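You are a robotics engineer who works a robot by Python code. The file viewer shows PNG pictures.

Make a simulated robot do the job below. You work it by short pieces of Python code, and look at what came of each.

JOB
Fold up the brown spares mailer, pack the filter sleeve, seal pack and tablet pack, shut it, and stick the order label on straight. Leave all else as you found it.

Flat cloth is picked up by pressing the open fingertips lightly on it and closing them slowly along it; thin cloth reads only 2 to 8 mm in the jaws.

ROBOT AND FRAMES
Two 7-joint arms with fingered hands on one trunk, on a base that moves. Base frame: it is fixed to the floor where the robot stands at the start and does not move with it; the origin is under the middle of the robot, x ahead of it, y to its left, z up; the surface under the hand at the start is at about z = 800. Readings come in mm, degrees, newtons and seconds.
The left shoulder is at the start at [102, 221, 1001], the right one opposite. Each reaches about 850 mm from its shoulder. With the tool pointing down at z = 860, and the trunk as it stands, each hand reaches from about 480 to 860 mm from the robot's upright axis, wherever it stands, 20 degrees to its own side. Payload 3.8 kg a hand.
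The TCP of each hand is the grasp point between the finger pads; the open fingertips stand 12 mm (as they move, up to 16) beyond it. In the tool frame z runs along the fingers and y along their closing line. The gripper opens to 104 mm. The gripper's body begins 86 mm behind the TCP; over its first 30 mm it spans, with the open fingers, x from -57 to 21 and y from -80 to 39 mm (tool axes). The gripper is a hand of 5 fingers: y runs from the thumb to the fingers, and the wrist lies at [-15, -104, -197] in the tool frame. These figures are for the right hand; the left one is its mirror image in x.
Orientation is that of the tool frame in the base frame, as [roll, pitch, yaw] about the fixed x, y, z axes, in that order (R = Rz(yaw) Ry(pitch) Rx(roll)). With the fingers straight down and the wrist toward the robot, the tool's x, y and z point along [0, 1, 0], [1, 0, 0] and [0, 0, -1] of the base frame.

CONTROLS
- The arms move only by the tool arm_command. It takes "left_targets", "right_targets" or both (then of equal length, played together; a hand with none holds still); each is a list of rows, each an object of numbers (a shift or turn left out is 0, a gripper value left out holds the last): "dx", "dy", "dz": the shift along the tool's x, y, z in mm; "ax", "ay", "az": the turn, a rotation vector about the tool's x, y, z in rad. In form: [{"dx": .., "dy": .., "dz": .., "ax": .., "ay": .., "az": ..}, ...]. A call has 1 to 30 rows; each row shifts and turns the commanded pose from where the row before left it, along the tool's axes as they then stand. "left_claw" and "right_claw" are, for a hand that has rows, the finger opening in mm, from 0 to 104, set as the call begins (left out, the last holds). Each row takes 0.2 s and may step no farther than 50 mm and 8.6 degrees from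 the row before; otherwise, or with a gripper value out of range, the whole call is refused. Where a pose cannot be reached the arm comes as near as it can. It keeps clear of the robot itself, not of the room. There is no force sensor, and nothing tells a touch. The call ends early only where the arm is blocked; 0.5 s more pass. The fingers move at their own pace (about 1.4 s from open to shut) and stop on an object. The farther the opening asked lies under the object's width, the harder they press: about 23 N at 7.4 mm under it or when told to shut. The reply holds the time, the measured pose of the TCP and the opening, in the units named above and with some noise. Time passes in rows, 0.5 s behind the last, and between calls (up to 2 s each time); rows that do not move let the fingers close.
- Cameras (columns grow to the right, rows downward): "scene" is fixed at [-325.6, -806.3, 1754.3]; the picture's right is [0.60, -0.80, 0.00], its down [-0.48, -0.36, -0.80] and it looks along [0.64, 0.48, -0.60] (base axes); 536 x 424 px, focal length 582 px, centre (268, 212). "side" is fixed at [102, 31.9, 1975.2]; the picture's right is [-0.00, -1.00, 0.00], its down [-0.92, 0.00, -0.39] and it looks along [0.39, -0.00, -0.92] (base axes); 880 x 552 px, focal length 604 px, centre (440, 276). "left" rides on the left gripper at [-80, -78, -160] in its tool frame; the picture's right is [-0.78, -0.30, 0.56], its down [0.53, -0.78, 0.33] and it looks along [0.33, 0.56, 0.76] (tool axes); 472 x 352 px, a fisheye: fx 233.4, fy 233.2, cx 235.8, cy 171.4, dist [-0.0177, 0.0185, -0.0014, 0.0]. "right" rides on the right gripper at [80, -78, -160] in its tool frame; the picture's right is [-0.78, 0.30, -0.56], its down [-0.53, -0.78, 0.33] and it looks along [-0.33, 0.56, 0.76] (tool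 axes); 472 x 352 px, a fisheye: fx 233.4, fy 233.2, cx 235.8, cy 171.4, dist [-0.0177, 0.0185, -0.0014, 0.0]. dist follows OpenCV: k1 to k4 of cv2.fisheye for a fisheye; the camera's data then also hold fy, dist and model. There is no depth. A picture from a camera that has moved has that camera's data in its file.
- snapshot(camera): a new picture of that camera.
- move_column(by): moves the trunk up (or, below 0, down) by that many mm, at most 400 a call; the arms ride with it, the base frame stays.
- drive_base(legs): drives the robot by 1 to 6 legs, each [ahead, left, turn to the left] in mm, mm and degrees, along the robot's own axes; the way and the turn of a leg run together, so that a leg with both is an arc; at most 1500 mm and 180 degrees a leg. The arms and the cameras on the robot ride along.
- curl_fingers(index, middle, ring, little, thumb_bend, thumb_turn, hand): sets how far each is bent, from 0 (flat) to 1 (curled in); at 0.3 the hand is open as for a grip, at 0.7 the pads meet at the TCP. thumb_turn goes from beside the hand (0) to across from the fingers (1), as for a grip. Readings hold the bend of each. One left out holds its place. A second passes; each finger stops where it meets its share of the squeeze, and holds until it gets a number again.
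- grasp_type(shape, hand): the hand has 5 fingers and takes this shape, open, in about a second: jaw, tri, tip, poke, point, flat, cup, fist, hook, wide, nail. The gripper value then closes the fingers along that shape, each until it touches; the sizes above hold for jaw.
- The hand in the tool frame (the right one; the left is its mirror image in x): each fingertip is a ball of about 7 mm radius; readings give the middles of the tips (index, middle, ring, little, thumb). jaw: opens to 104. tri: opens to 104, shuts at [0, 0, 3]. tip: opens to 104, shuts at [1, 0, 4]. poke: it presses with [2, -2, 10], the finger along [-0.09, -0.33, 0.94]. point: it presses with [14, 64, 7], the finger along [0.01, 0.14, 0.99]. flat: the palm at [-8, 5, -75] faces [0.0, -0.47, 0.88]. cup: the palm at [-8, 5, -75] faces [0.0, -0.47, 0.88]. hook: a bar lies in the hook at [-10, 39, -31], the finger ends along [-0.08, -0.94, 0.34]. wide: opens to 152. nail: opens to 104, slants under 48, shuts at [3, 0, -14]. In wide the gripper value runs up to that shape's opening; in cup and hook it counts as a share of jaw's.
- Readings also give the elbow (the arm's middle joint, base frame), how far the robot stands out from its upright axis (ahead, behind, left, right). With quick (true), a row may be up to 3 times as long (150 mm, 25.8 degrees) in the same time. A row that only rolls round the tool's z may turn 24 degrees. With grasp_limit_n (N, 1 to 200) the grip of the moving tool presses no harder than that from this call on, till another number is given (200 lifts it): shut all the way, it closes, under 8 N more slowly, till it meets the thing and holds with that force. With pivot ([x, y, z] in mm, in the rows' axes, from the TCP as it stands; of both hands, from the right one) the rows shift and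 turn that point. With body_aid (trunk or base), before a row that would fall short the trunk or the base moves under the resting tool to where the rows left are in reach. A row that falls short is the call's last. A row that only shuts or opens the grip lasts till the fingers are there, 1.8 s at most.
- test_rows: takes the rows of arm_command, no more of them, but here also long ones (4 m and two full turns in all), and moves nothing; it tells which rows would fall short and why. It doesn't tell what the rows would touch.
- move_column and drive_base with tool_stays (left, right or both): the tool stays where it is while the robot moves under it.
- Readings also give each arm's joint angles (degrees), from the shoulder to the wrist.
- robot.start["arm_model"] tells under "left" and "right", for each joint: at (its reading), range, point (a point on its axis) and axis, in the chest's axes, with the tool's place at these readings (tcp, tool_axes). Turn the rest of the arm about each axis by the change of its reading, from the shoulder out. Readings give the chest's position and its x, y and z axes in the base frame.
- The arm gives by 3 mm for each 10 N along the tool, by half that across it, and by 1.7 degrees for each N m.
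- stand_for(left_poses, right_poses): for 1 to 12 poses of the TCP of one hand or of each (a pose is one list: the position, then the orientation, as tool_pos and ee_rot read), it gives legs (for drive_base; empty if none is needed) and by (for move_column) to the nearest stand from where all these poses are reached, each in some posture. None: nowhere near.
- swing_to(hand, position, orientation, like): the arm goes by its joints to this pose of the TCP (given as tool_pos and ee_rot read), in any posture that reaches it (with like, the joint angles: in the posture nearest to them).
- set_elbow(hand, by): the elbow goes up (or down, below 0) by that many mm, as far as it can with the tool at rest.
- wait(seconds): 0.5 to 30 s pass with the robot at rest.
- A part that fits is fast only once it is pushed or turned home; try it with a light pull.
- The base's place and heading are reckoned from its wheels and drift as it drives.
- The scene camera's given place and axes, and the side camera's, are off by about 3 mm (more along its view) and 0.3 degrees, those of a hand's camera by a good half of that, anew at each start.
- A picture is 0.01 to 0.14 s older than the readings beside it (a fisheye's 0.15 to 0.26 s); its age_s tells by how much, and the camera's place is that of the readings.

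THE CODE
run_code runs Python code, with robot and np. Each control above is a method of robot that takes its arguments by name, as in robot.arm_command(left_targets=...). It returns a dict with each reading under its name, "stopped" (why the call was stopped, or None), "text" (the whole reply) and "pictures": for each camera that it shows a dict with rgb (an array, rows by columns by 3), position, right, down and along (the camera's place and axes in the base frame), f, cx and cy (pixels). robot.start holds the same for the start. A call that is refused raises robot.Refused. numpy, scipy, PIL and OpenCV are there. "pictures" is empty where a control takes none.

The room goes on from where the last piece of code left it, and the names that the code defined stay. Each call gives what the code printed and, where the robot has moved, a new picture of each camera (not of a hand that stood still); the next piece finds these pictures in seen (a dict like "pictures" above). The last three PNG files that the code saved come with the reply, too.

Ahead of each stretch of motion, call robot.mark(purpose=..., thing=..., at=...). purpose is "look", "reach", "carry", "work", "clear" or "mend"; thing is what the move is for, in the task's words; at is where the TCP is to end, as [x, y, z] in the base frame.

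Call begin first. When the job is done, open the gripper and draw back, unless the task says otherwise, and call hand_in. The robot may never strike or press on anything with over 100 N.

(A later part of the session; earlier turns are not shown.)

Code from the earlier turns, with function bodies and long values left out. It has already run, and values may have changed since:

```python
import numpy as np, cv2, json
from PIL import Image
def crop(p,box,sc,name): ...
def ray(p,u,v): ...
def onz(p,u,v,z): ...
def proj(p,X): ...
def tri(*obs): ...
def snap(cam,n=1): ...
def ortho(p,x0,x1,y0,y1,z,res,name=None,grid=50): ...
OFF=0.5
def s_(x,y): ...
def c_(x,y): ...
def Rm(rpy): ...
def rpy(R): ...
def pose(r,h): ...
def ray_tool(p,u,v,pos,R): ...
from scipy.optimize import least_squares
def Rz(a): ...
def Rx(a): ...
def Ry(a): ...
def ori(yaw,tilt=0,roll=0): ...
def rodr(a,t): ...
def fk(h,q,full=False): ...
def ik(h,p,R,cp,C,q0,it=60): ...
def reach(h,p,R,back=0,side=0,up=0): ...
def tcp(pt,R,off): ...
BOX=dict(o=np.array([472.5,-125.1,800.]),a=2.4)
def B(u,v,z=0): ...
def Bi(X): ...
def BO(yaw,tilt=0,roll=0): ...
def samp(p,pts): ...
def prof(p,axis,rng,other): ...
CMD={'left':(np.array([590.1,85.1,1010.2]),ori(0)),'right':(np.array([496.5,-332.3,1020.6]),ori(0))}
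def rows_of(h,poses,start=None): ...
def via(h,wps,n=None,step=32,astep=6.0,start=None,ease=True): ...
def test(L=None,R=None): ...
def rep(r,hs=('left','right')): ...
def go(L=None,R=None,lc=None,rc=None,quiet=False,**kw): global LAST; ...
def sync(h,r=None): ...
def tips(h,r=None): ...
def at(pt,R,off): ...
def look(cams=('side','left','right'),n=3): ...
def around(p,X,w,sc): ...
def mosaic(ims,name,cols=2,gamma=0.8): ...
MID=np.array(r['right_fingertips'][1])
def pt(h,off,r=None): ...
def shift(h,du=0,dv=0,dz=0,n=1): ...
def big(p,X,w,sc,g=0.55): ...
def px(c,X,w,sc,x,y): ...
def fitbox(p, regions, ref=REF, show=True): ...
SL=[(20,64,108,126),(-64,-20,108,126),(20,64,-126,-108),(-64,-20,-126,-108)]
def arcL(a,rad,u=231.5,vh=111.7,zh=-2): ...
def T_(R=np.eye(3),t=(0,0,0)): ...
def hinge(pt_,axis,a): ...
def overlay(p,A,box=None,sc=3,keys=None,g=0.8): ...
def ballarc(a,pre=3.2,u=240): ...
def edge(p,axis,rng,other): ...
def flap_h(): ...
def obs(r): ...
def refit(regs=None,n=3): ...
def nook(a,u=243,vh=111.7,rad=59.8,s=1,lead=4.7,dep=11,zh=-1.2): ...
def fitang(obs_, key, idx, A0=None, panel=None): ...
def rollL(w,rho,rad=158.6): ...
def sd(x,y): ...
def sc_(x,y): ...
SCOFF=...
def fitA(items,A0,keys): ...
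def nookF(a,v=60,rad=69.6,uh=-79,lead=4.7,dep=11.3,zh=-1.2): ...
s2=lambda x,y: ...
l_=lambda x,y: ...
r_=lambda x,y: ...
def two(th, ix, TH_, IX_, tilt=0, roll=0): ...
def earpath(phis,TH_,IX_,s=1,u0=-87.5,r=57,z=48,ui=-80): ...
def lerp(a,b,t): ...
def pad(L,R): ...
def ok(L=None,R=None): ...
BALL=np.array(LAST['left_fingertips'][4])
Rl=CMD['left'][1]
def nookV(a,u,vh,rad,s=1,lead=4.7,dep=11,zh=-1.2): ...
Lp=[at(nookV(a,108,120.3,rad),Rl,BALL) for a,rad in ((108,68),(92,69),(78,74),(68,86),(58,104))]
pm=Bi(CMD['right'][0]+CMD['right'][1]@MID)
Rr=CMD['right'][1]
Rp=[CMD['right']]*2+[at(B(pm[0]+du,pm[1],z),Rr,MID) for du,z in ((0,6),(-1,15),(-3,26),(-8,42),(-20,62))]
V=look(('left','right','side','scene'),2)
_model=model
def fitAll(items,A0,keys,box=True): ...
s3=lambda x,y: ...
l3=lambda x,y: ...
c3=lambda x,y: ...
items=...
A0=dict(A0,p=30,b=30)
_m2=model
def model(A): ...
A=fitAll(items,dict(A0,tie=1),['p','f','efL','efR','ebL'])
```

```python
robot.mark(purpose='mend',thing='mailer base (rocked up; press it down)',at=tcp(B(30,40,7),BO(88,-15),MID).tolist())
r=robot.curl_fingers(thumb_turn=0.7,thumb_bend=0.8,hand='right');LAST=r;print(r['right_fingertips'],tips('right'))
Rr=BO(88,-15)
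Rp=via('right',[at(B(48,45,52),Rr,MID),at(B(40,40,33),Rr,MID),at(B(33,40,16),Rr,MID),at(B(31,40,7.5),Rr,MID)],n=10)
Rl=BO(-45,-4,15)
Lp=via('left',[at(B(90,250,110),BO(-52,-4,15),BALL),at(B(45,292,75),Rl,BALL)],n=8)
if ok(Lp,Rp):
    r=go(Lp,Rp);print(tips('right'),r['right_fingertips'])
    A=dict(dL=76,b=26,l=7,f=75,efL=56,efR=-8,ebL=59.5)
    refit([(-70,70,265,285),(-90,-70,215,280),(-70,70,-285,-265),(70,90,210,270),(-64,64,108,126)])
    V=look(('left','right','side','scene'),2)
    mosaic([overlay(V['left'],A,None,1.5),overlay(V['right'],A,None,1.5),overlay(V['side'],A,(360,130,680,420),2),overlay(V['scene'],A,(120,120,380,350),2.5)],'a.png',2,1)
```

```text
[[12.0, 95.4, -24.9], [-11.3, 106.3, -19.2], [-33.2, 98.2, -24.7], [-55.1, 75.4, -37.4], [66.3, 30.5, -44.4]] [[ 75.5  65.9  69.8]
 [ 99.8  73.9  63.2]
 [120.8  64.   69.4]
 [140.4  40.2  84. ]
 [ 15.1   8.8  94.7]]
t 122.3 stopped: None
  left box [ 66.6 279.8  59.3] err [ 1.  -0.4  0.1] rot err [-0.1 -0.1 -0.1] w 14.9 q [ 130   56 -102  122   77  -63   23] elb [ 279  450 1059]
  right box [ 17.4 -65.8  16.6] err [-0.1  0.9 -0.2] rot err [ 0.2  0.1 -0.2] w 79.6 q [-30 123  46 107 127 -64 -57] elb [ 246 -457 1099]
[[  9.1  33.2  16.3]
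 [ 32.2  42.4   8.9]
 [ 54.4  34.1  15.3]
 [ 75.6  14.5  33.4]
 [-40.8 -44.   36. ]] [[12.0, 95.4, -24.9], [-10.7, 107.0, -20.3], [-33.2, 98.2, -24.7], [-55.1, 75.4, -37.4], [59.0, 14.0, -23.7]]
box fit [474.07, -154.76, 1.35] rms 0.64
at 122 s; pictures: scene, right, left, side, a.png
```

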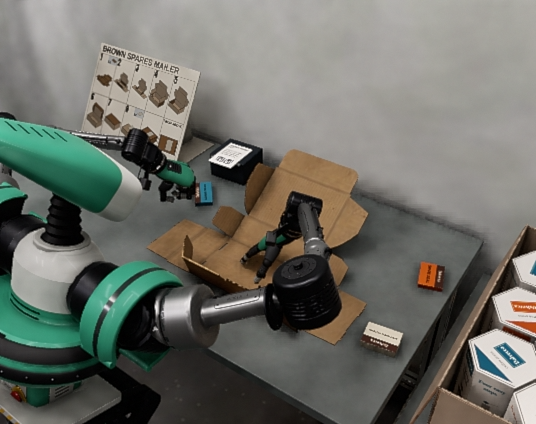

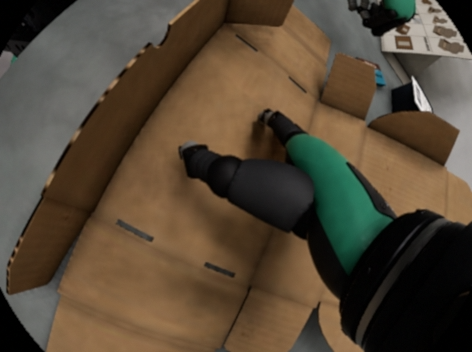

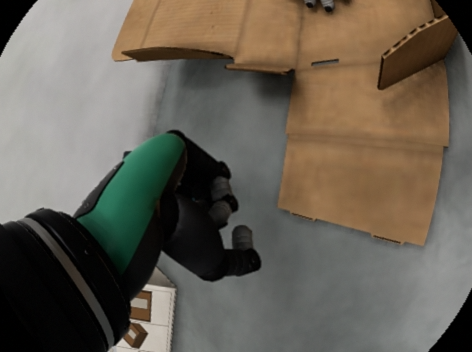

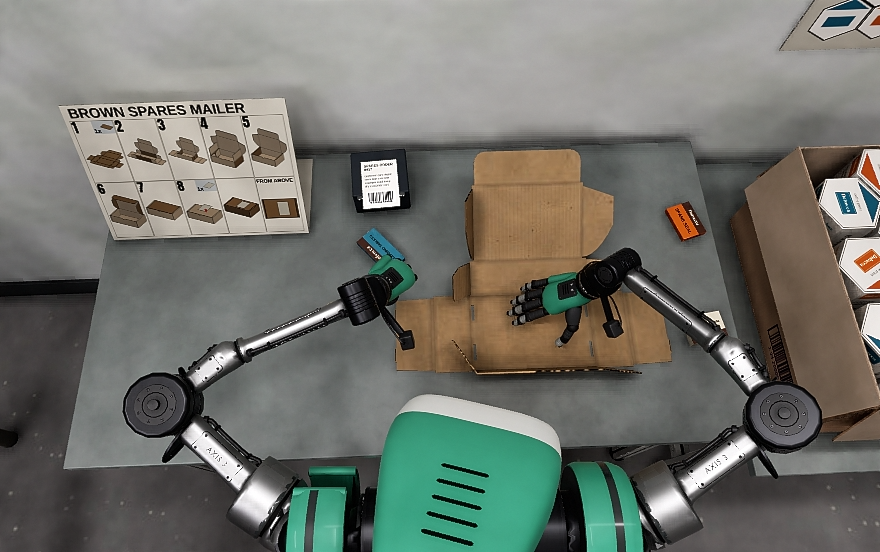

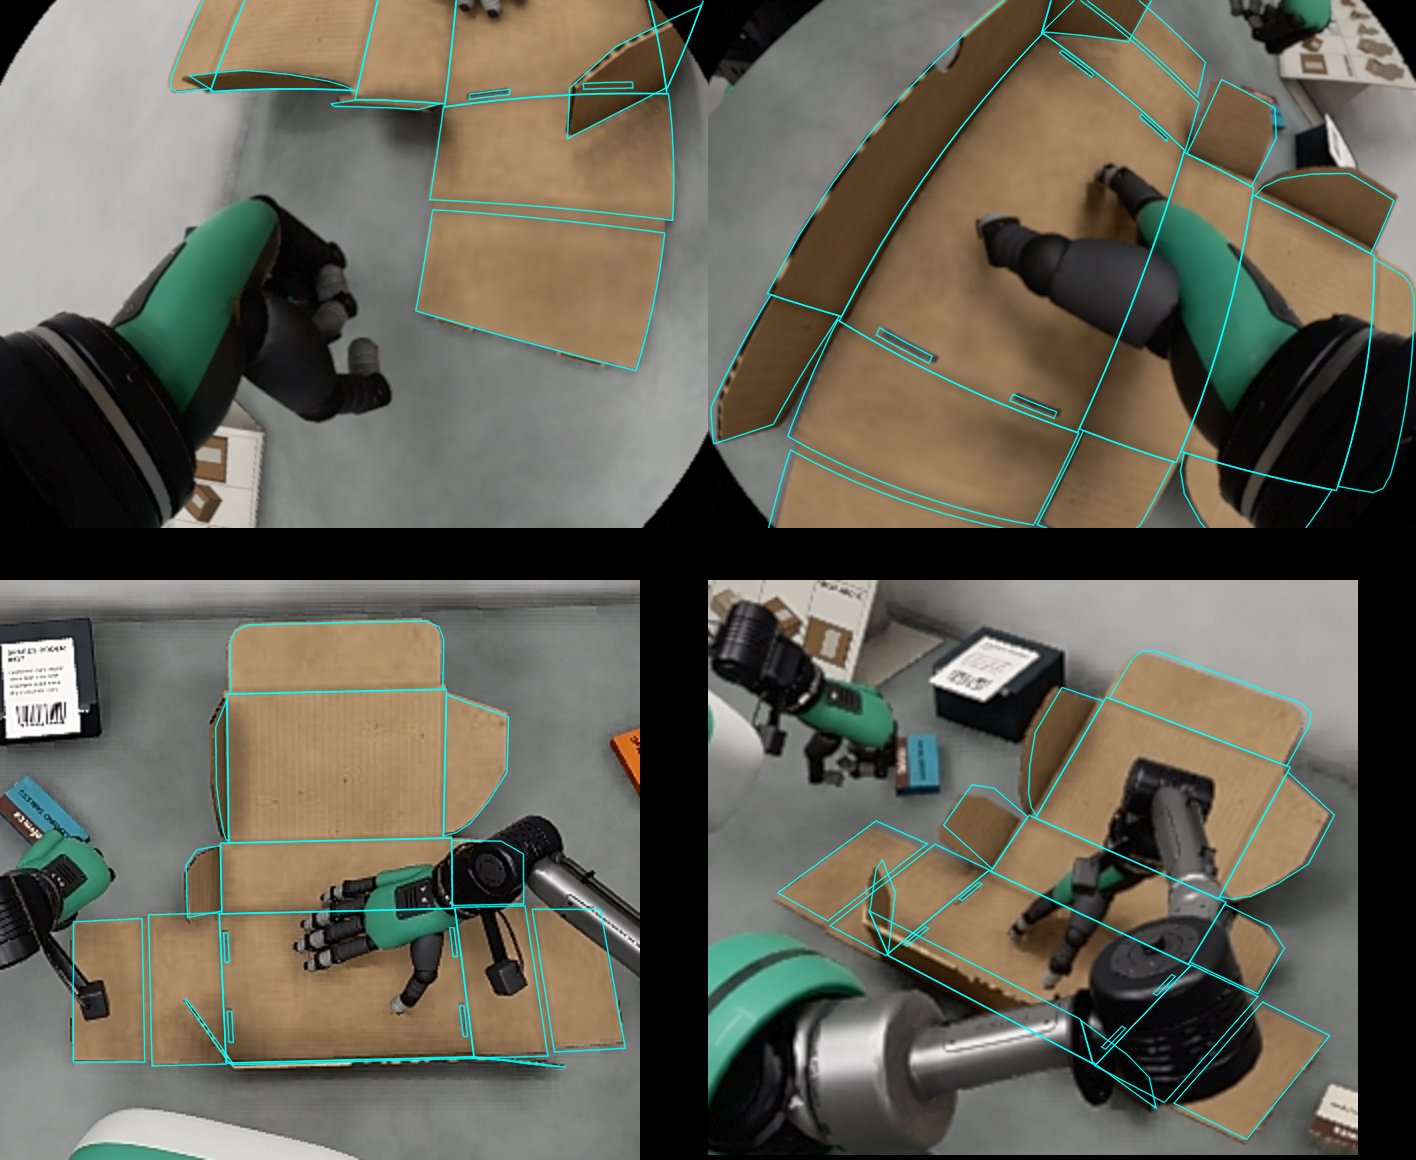

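```python
Pn=look(('side','scene','left','right'),3)
overlay(Pn['side'],A,(300,130,800,480),2.2).save('a.png')
overlay(Pn['scene'],A,(100,100,450,380),3).save('b.png')
mosaic([overlay(Pn['left'],A,None,2),overlay(Pn['right'],A,None,2)],'c.png',2,1)
```

```text
at 122 s; pictures: a.png, b.png, c.png
```

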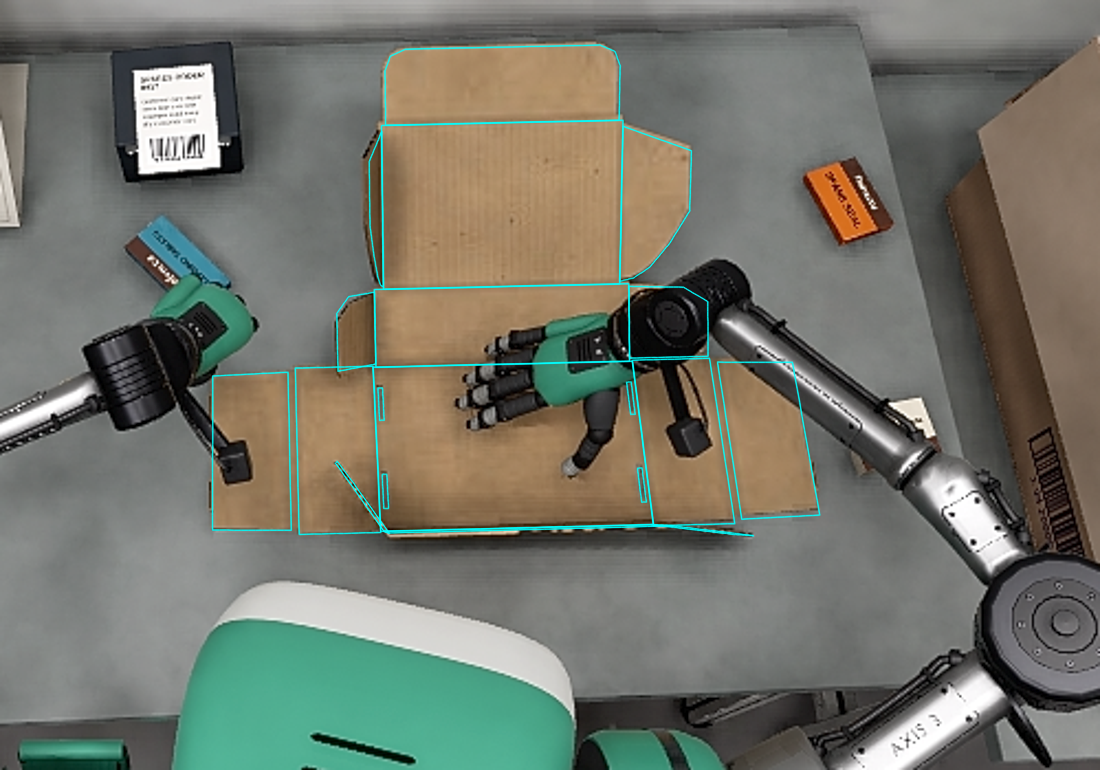

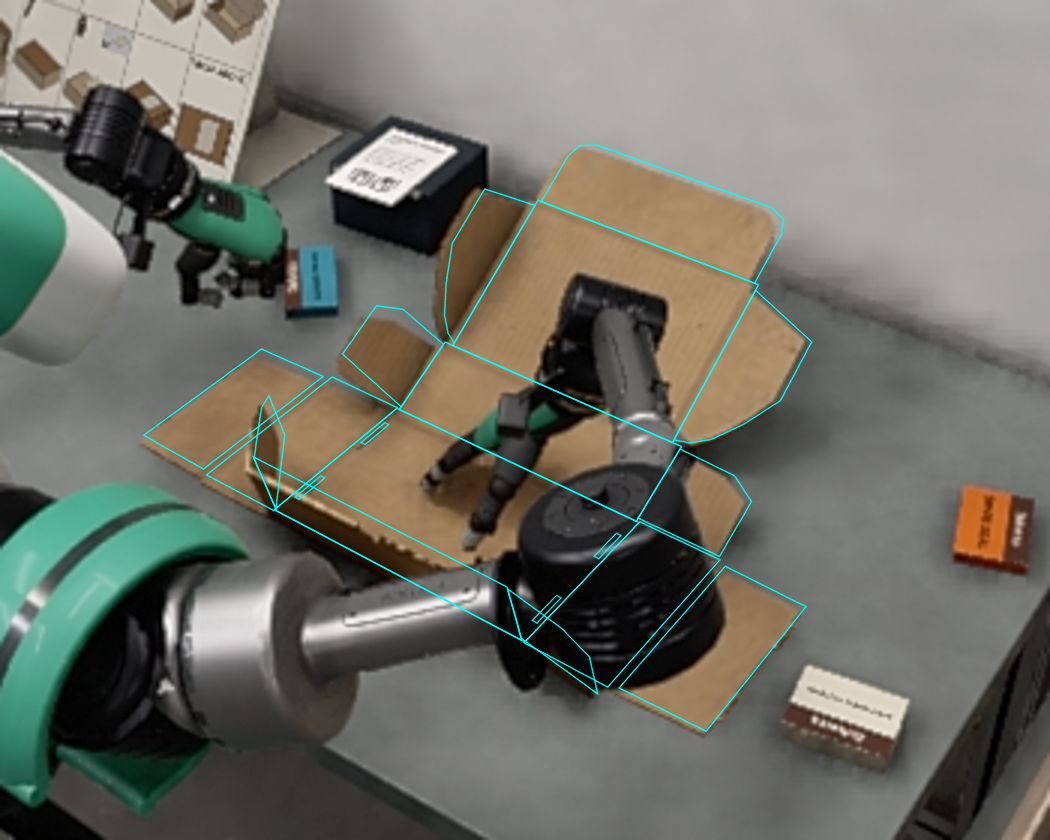

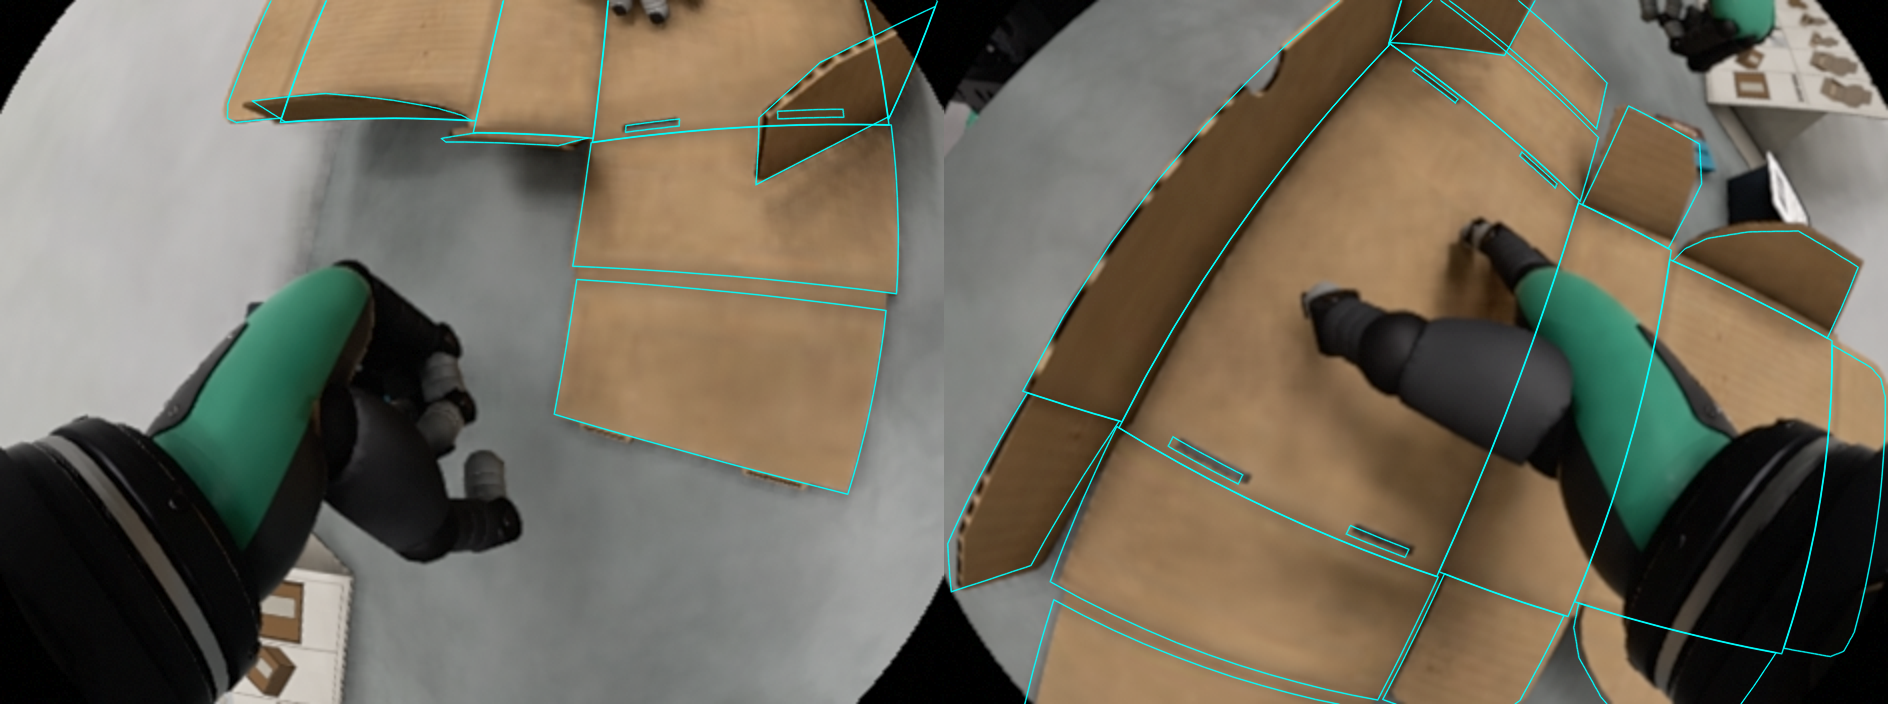

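```python
print(LAST['right_fingertips'],LAST['left_fingertips'])
print(tips('right'));print(tips('left'))
M=model(A)
for k in ['efL','ebL','dL']: print(k,M[k].round(0).tolist())
print([k for k in LAST])
print(LAST['text'])
```

```text
[[12.0, 95.4, -24.9], [-10.7, 107.0, -20.3], [-33.2, 98.2, -24.7], [-55.1, 75.4, -37.4], [59.0, 14.0, -23.7]] [[-5.4, -15.7, -42.8], [8.7, -3.7, -47.4], [25.3, -6.8, -54.1], [35.8, -8.4, -62.1], [-1.6, -23.5, -15.1]]
[[ 14.1  32.4  16.3]
 [ 37.1  41.8   8.9]
 [ 59.4  33.7  15.3]
 [ 80.8  14.3  33.4]
 [-35.1 -45.2  36. ]]
[[ 48.5 277.  100.2]
 [ 66.2 277.1 107.5]
 [ 74.5 288.9 118.4]
 [ 79.6 295.3 129. ]
 [ 49.4 291.4  75. ]]
efL [[-80.0, 120.0, 3.0], [-20.0, 162.0, 19.0], [-33.0, 162.0, 69.0], [-55.0, 149.0, 78.0], [-97.0, 120.0, 69.0]]
ebL [[82.0, 120.0, 1.0], [53.0, 158.0, 59.0], [100.0, 158.0, 82.0], [121.0, 147.0, 70.0], [143.0, 120.0, 31.0]]
dL [[147.0, 112.0, 34.0], [143.0, 115.0, 46.0], [143.0, 119.0, 64.0], [152.0, 123.0, 90.0], [168.0, 127.0, 121.0], [215.0, 127.0, 152.0], [269.0, 112.0, 113.0]]
['stopped', 'text', 't', 'left_tool_pos', 'left_ee_rot', 'left_width', 'left_shape', 'left_bend', 'left_fingertips', 'left_joint angles', 'left_elbow', 'right_tool_pos', 'right_ee_rot', 'right_width', 'right_shape', 'right_bend', 'right_fingertips', 'right_joint angles', 'right_elbow', "left joints allow a turn about the tool's z of", "right joints allow a turn about the tool's z of", 'trunk travel left (down, up)', 'robot x, y, heading', 'stands out', 'chest position', 'chest axes', 'pictures']
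t: 122.3
left_tool_pos: [536.7, 126.3, 859.3]
left_ee_rot: [-176.0, -15.0, 45.7]
left_width: 14.9
left_shape: fingers
left_bend: [0.92, 0.93, 0.95, 0.96, 0.5, 1.0]
left_fingertips: [[-5.4, -15.7, -42.8], [8.7, -3.7, -47.4], [25.3, -6.8, -54.1], [35.8, -8.4, -62.1], [-1.6, -23.5, -15.1]]
left_joint angles: [130.0, 56.2, -101.7, 122.3, 76.6, -63.2, 22.7]
left_elbow: [279.3, 450.0, 1058.7]
right_tool_pos: [498.9, -220.7, 816.6]
right_ee_rot: [-165.2, -0.1, 179.7]
right_width: 79.6
right_shape: fingers
right_bend: [0.0, 0.0, 0.0, 0.01, 0.84, 0.24]
right_fingertips: [[12.0, 95.4, -24.9], [-10.7, 107.0, -20.3], [-33.2, 98.2, -24.7], [-55.1, 75.4, -37.4], [59.0, 14.0, -23.7]]
right_joint angles: [-29.9, 122.7, 45.9, 107.2, 127.0, -63.5, -56.7]
right_elbow: [246.4, -457.1, 1099.0]
left joints allow a turn about the tool's z of: [190.0, -150.0]
right joints allow a turn about the tool's z of: [160.0, -90.0]
trunk travel left (down, up): [-100.0, 356.0]
robot x, y, heading: [-2.4, 1.8, -0.0]
stands out: [584.0, 316.0, 515.0, 534.0]
chest position: [64.9, -0.2, 1013.0]
chest axes: [[0.9453, 0.0, -0.3262], [0.0, 1.0, 0.0001], [0.3262, -0.0001, 0.9453]]
at 122 s; pictures: none, as the robot has not moved
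```

```python
Rr=BO(88,-15);Rl=BO(-45,-4,15)
MID=np.array([-10.5,106.5,-19.8])
R=via('right',[at(B(30,70,17),Rr,MID),at(B(14,140,17),Rr,MID),at(B(14,176,14),Rr,MID),at(B(14,178,7),Rr,MID)],n=8)+[at(B(14,178,2),Rr,MID),at(B(14,178,-2.5),Rr,MID)]
L=via('left',[at(B(50,289,30),Rl,BALL),at(B(49,287,12),Rl,BALL)],n=9)+[at(B(49,287,5.5),Rl,BALL)]
print(ok(L,R))
robot.mark(purpose='reach',thing='left side panel of the brown spares mailer',at=L[-1][0].tolist())
r=go(L,R)
print(tips('right'),tips('left')[4],r['right_bend'])
Pn=look(('side','left','right'),3)
overlay(Pn['side'],A,(340,200,640,420),3.5).save('a.png')
mosaic([overlay(Pn['left'],A,None,2),overlay(Pn['right'],A,None,2)],'c.png',2,1)
```

```text
True
t 124.8 stopped: None
  left box [ 69.  275.6  -8.1] err [-0.5  0.4  2.2] rot err [-0.   0.1  0. ] w 14.5 q [ 123   55 -107  123   66  -57   27] elb [ 288  446 1039]
  right box [ 0.3 70.8  9.2] err [0.6 0.3 3.3] rot err [ 2.1 -0.3 -0.4] w 79.6 q [-38 137  56 113 123 -52 -36] elb [ 308 -400 1110]
[[ -7.5 169.7  12.1]
 [ 16.9 180.8   8.1]
 [ 37.8 170.5  11.5]
 [ 58.7 150.2  29.1]
 [-57.2  91.4  28.4]] [ 49.8 287.4   7.8] [0.0, 0.0, 0.0, 0.01, 0.83, 0.26]
at 125 s; pictures: scene, right, left, side, a.png, c.png
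```

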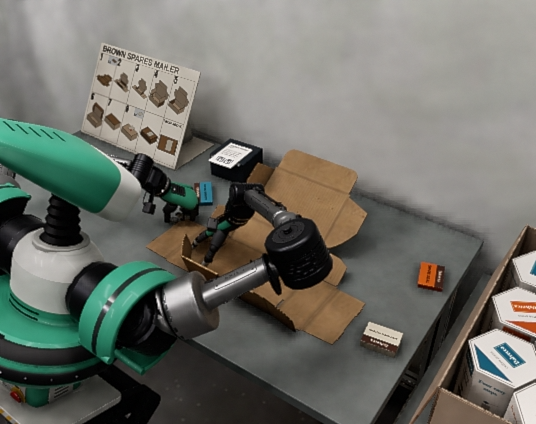

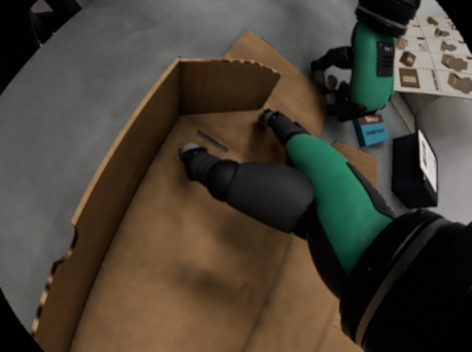

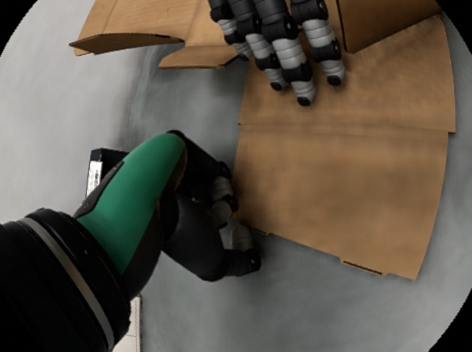

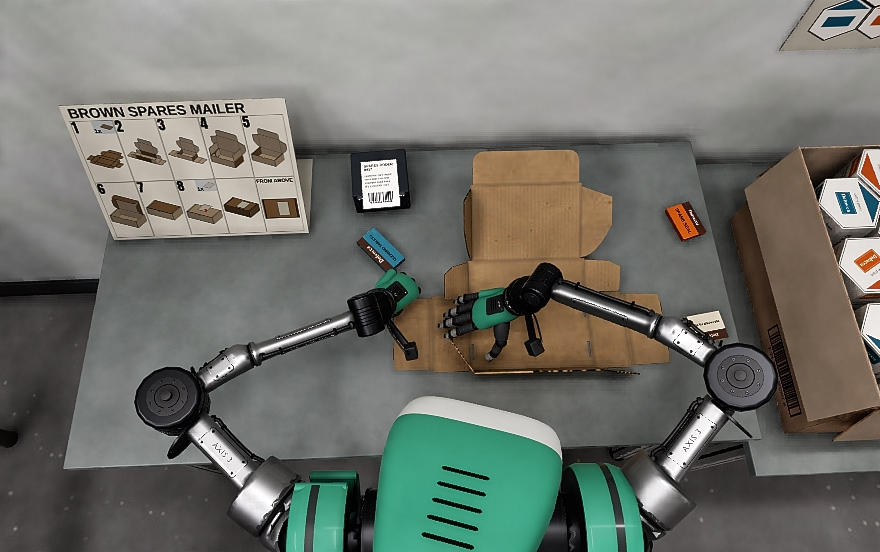

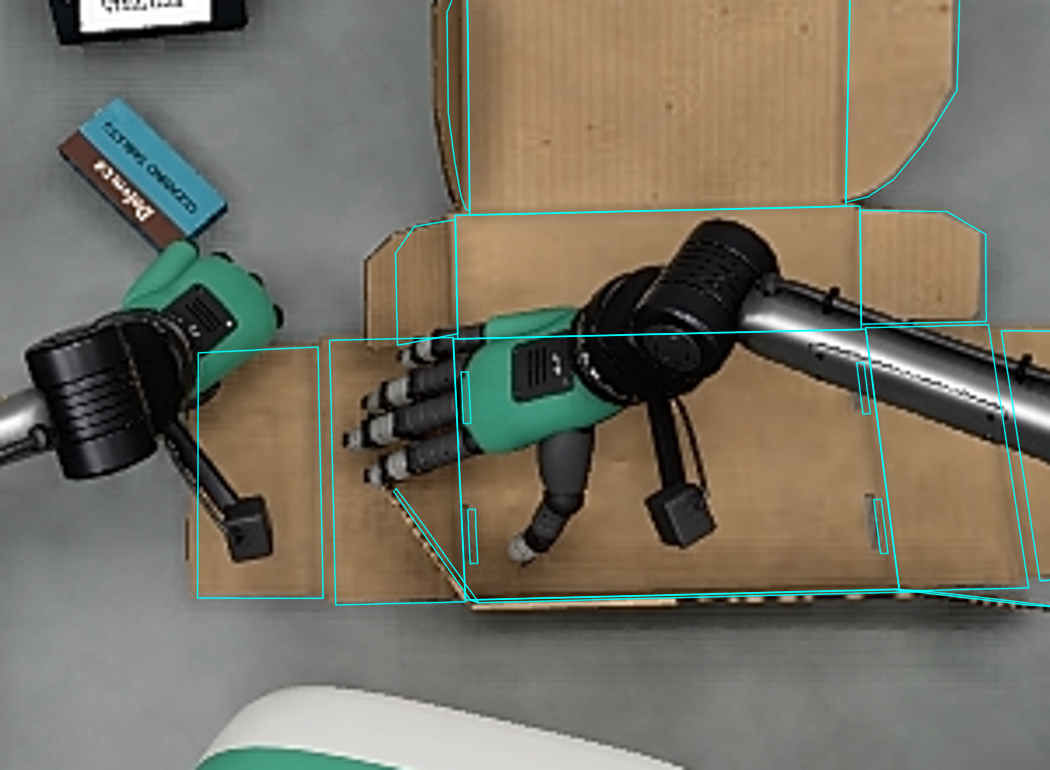

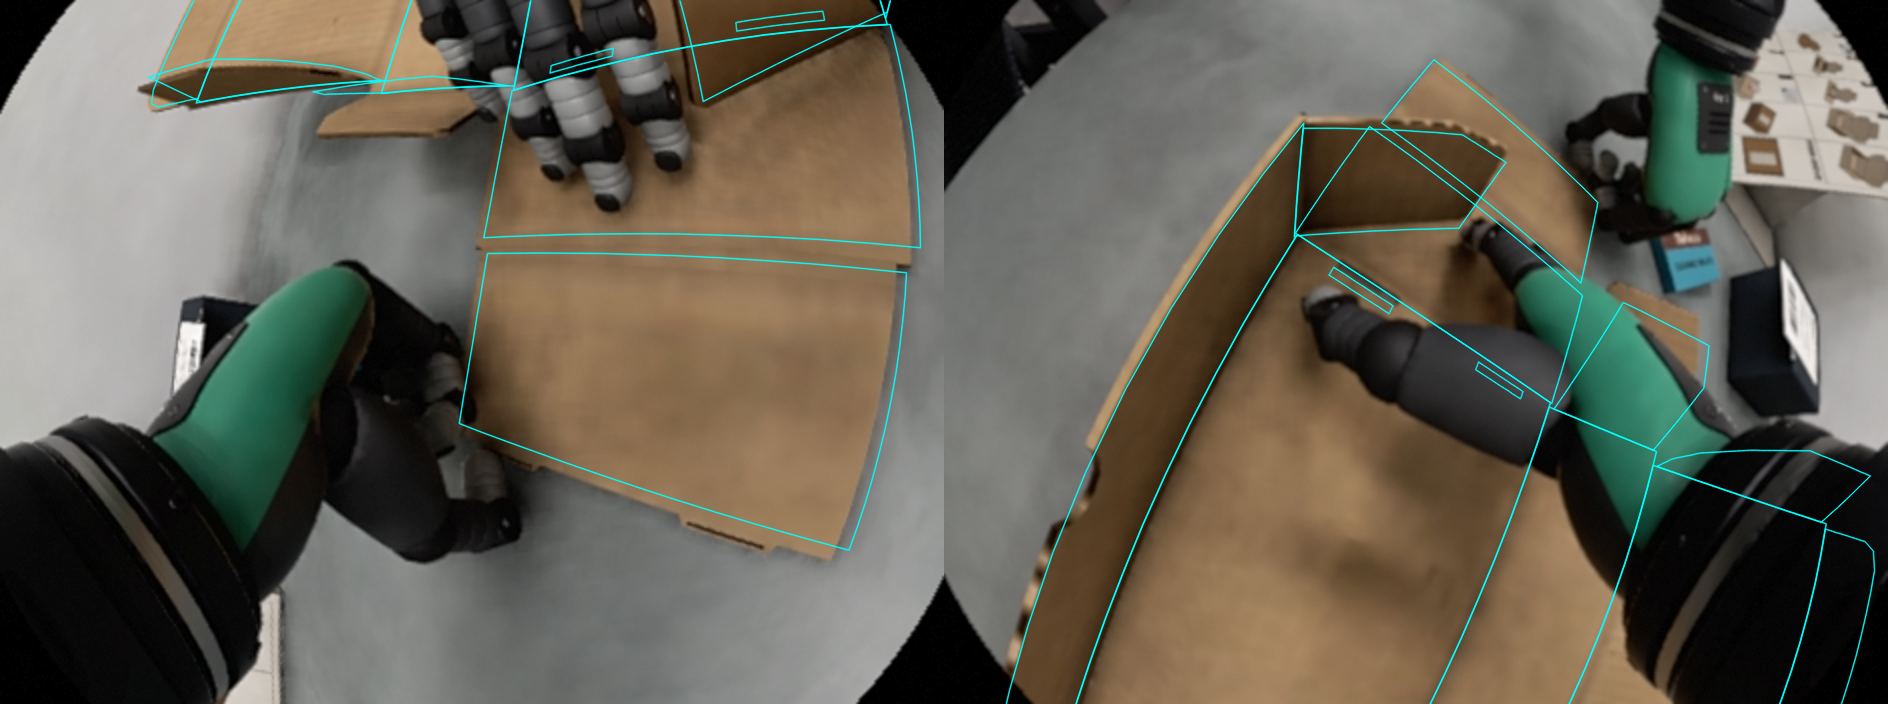

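```python
p=Pn['left']
im=Image.fromarray(p['rgb']).crop((200,100,470,300)).resize((1620,1200),Image.BICUBIC);im=np.array(im);im=(255*(im/255.)**0.7).astype(np.uint8)
for u in range(200,470,10):
    cv2.line(im,((u-200)*6,0),((u-200)*6,10),(255,255,0),1);cv2.putText(im,str(u),((u-200)*6-12,24),0,0.4,(255,255,0),1)
for v in range(100,300,10):
    cv2.line(im,(0,(v-100)*6),(10,(v-100)*6),(255,255,0),1);cv2.putText(im,str(v),(12,(v-100)*6+4),0,0.4,(255,255,0),1)
Image.fromarray(im).save('a.png')
print(SL,OFF)
```

```text
[(20, 64, 108, 126), (-64, -20, 108, 126), (20, 64, -126, -108), (-64, -20, -126, -108)] 0.5
at 125 s; pictures: a.png
```

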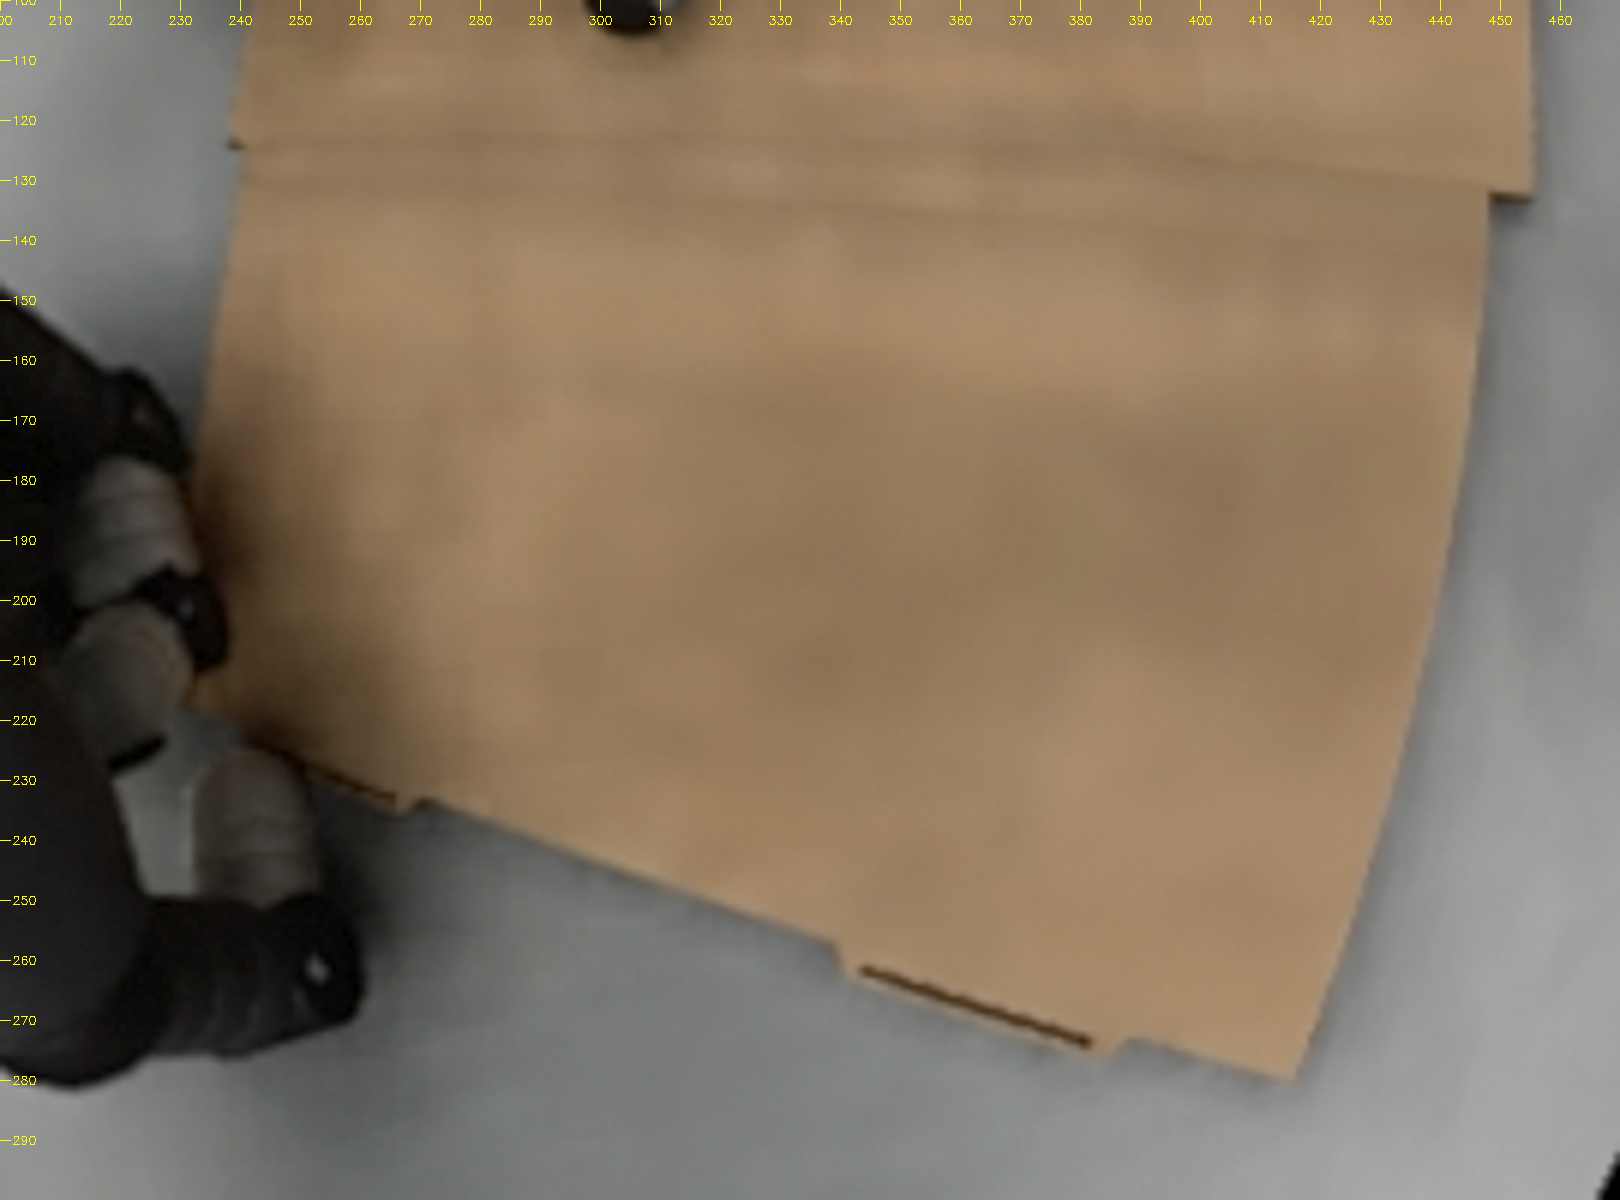

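```python
for nm,(u,v) in dict(notchB=(238,123.7),notchF=(455.5,131.7),cornerF=(416,280),tabF1=(341,263),tabF2=(383.5,277),tabroot=(339.5,257),tabB=(267.5,236),tabBroot=(271,233)).items():
    print(nm,Bi(onz(p,u,v,800)))
for o in [(-52,-32),(-15,15),(26,32)]: print(o,edge(p,'v',(270,290),o))
print(edge(p,'u',(-90,-65),(215,250)),edge(p,'u',(65,90),(206,220)),edge(p,'u',(-90,-65),(150,190)),edge(p,'u',(70,92),(170,190)))
x=fitbox(Pn['side'],SL[1:]+[(-90,-20,265,285),(-90,-70,130,270),(-90,90,-285,-265)])
```

```text
notchB [ 83.3 201.    0. ]
notchF [-77.4 201.    0. ]
cornerF [-70.5 278.2   0. ]
tabF1 [-25.3 281.5   0. ]
tabF2 [-52.3 281.7   0. ]
tabroot [-23.3 278.4   0. ]
tabB [ 31.3 281.5   0. ]
tabBroot [ 28.9 278.6   0. ]
(-52, -32) [280.8]
(-15, 15) [278.4]
(26, 32) [278.7]
[-72.3] [79.] [-77.5] [83.8]
box fit [477.54, -151.14, 1.67] rms 0.96
at 125 s; pictures: none, as the robot has not moved
```

```python
BOX['o']=np.array([477.3,-150.7,800.]);BOX['a']=1.4
A['ebL']=42
Rl=CMD['left'][1]
vh=199;rad=277.2-vh-4.5
L=[at(B(45,280.5,5.5),Rl,BALL),at(B(44,277.6,5.5),Rl,BALL)]+[at(nookV(a,44,vh,rad),Rl,BALL) for a in (0,4,9,15,22,30)]
robot.mark(purpose='work',thing='left inner wall of the brown spares mailer',at=L[-1][0].tolist())
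r=go(L)
print(tips('right')[:3],tips('left')[4])
Pn=look(('side','left','right'),2)
A['iL']=30
mosaic([overlay(Pn['left'],A,None,2),overlay(Pn['right'],A,None,2)],'c.png',2,1)
```

```text
t 126.9 stopped: None
  left box [ 63.6 259.   30. ] err [-0.9  2.8  0. ] rot err [ 0.1  0.2 -0.1] w 16.7 q [ 126   53 -104  122   71  -61   27] elb [ 293  435 1057]
[[ -9.6 166.4  12.1]
 [ 12.  178.2   7.1]
 [ 35.6 167.2  11.5]] [ 45.9 273.7  45.2]
at 127 s; pictures: scene, left, side, c.png
```

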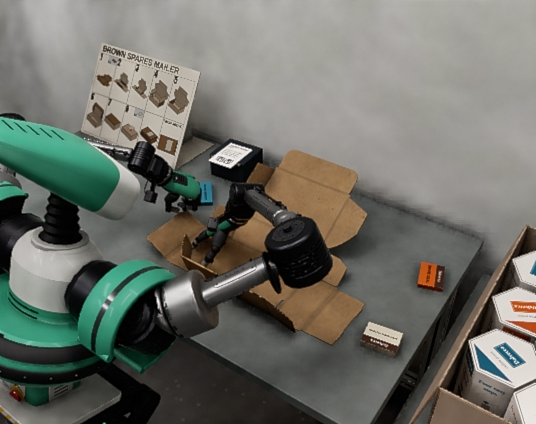

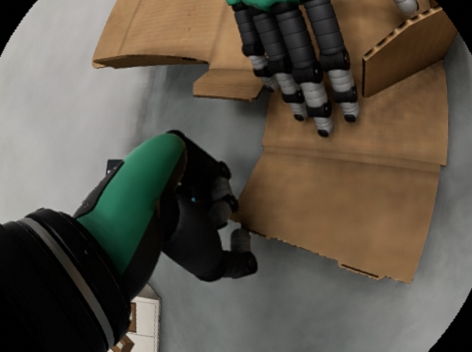

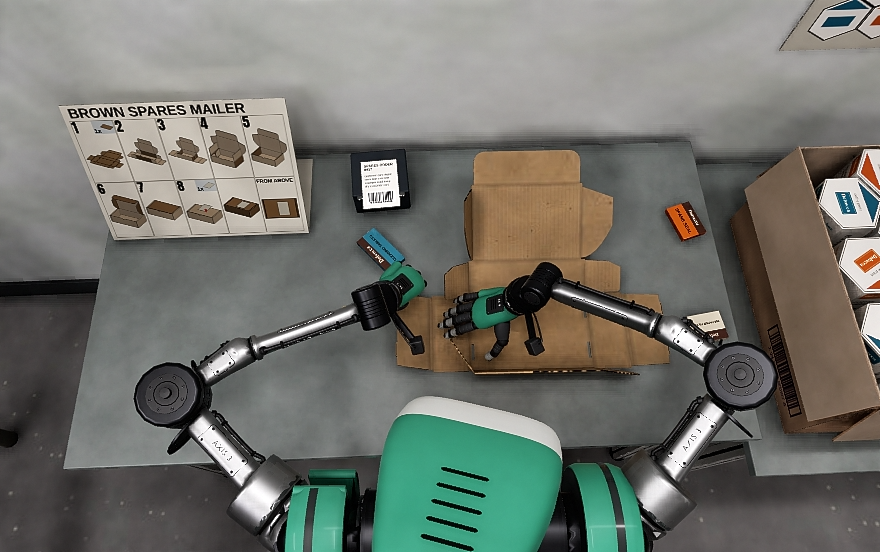

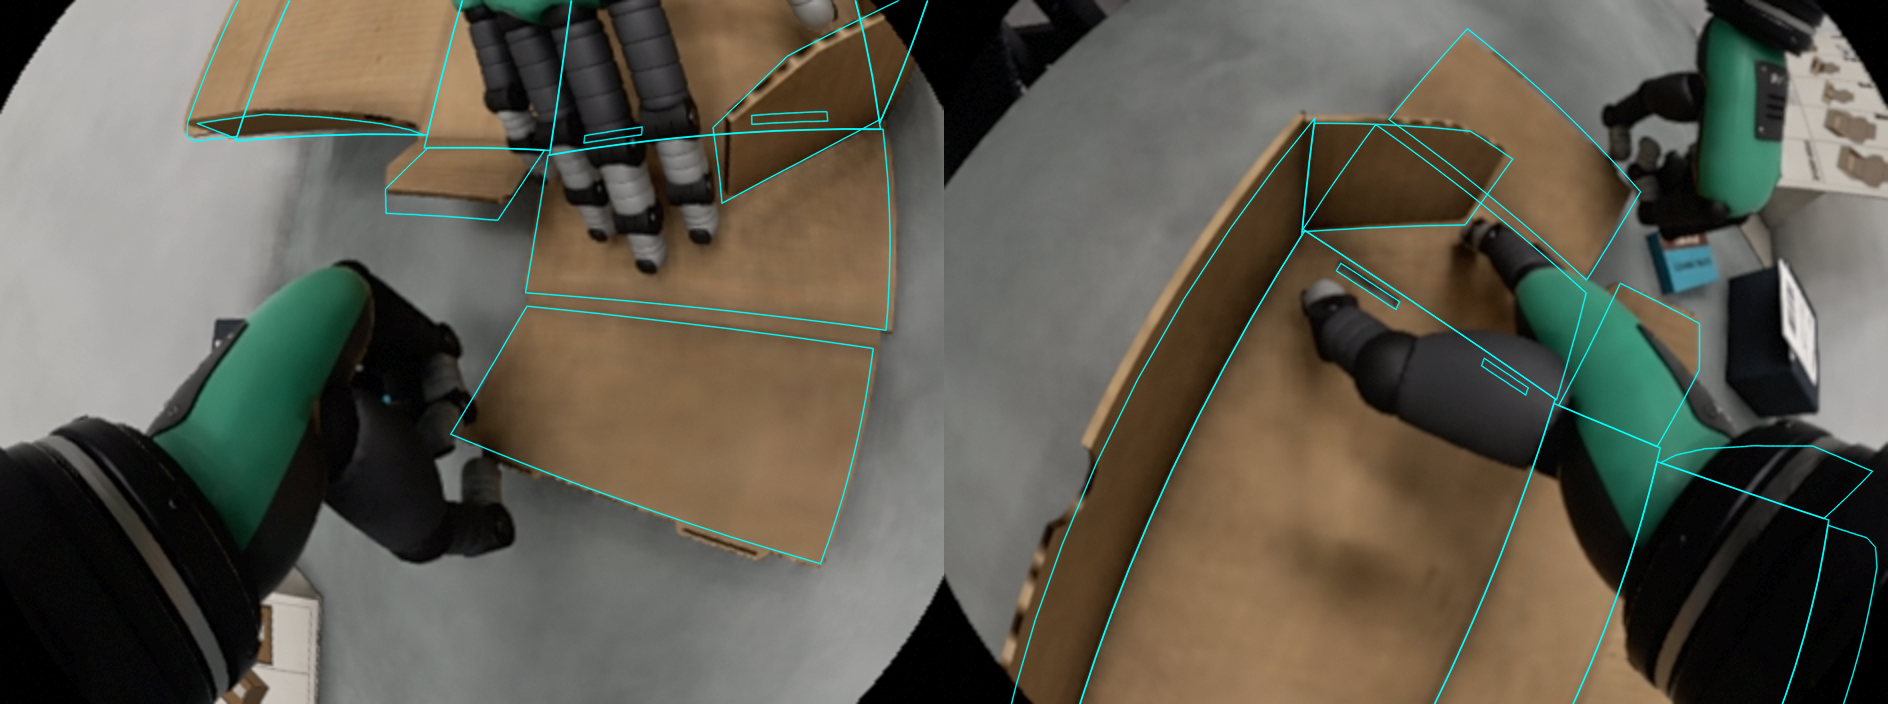

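```python
def nookS(th,u,dl,s=1,lead=4.7,dep=11):
    a=np.radians(th);r=73.7-dl
    return B(u,s*(196.5+7*np.cos(a/2)+r*np.cos(a)+np.sin(a)+lead),-1.2+7*np.sin(a/2)+r*np.sin(a)-np.cos(a)+dep)
L=[at(nookS(a,44,d),Rl,BALL) for a,d in ((38,4),(48,4),(59,4),(70,4.5),(81,5.5),(90,6.5),(96,7))]
r=go(L)
print(tips('right')[:3],tips('left')[4])
Pn=look(('side','left','right'),2)
A['iL']=96
mosaic([overlay(Pn['left'],A,None,2),overlay(Pn['right'],A,None,2)],'c.png',2,1)
```

```text
t 129.5 stopped: None
  left box [ 65.8 188.6  66.7] err [1.3 0.6 1.1] rot err [-0.   0.1  0. ] w 14.6 q [ 129   40 -100  116   75  -65   33] elb [ 332  385 1084]
[[-10.1 167.4  10.6]
 [ 12.3 180.9   6.5]
 [ 35.2 168.2   9.9]] [ 45.9 199.6  82.7]
at 129 s; pictures: scene, left, side, c.png
```

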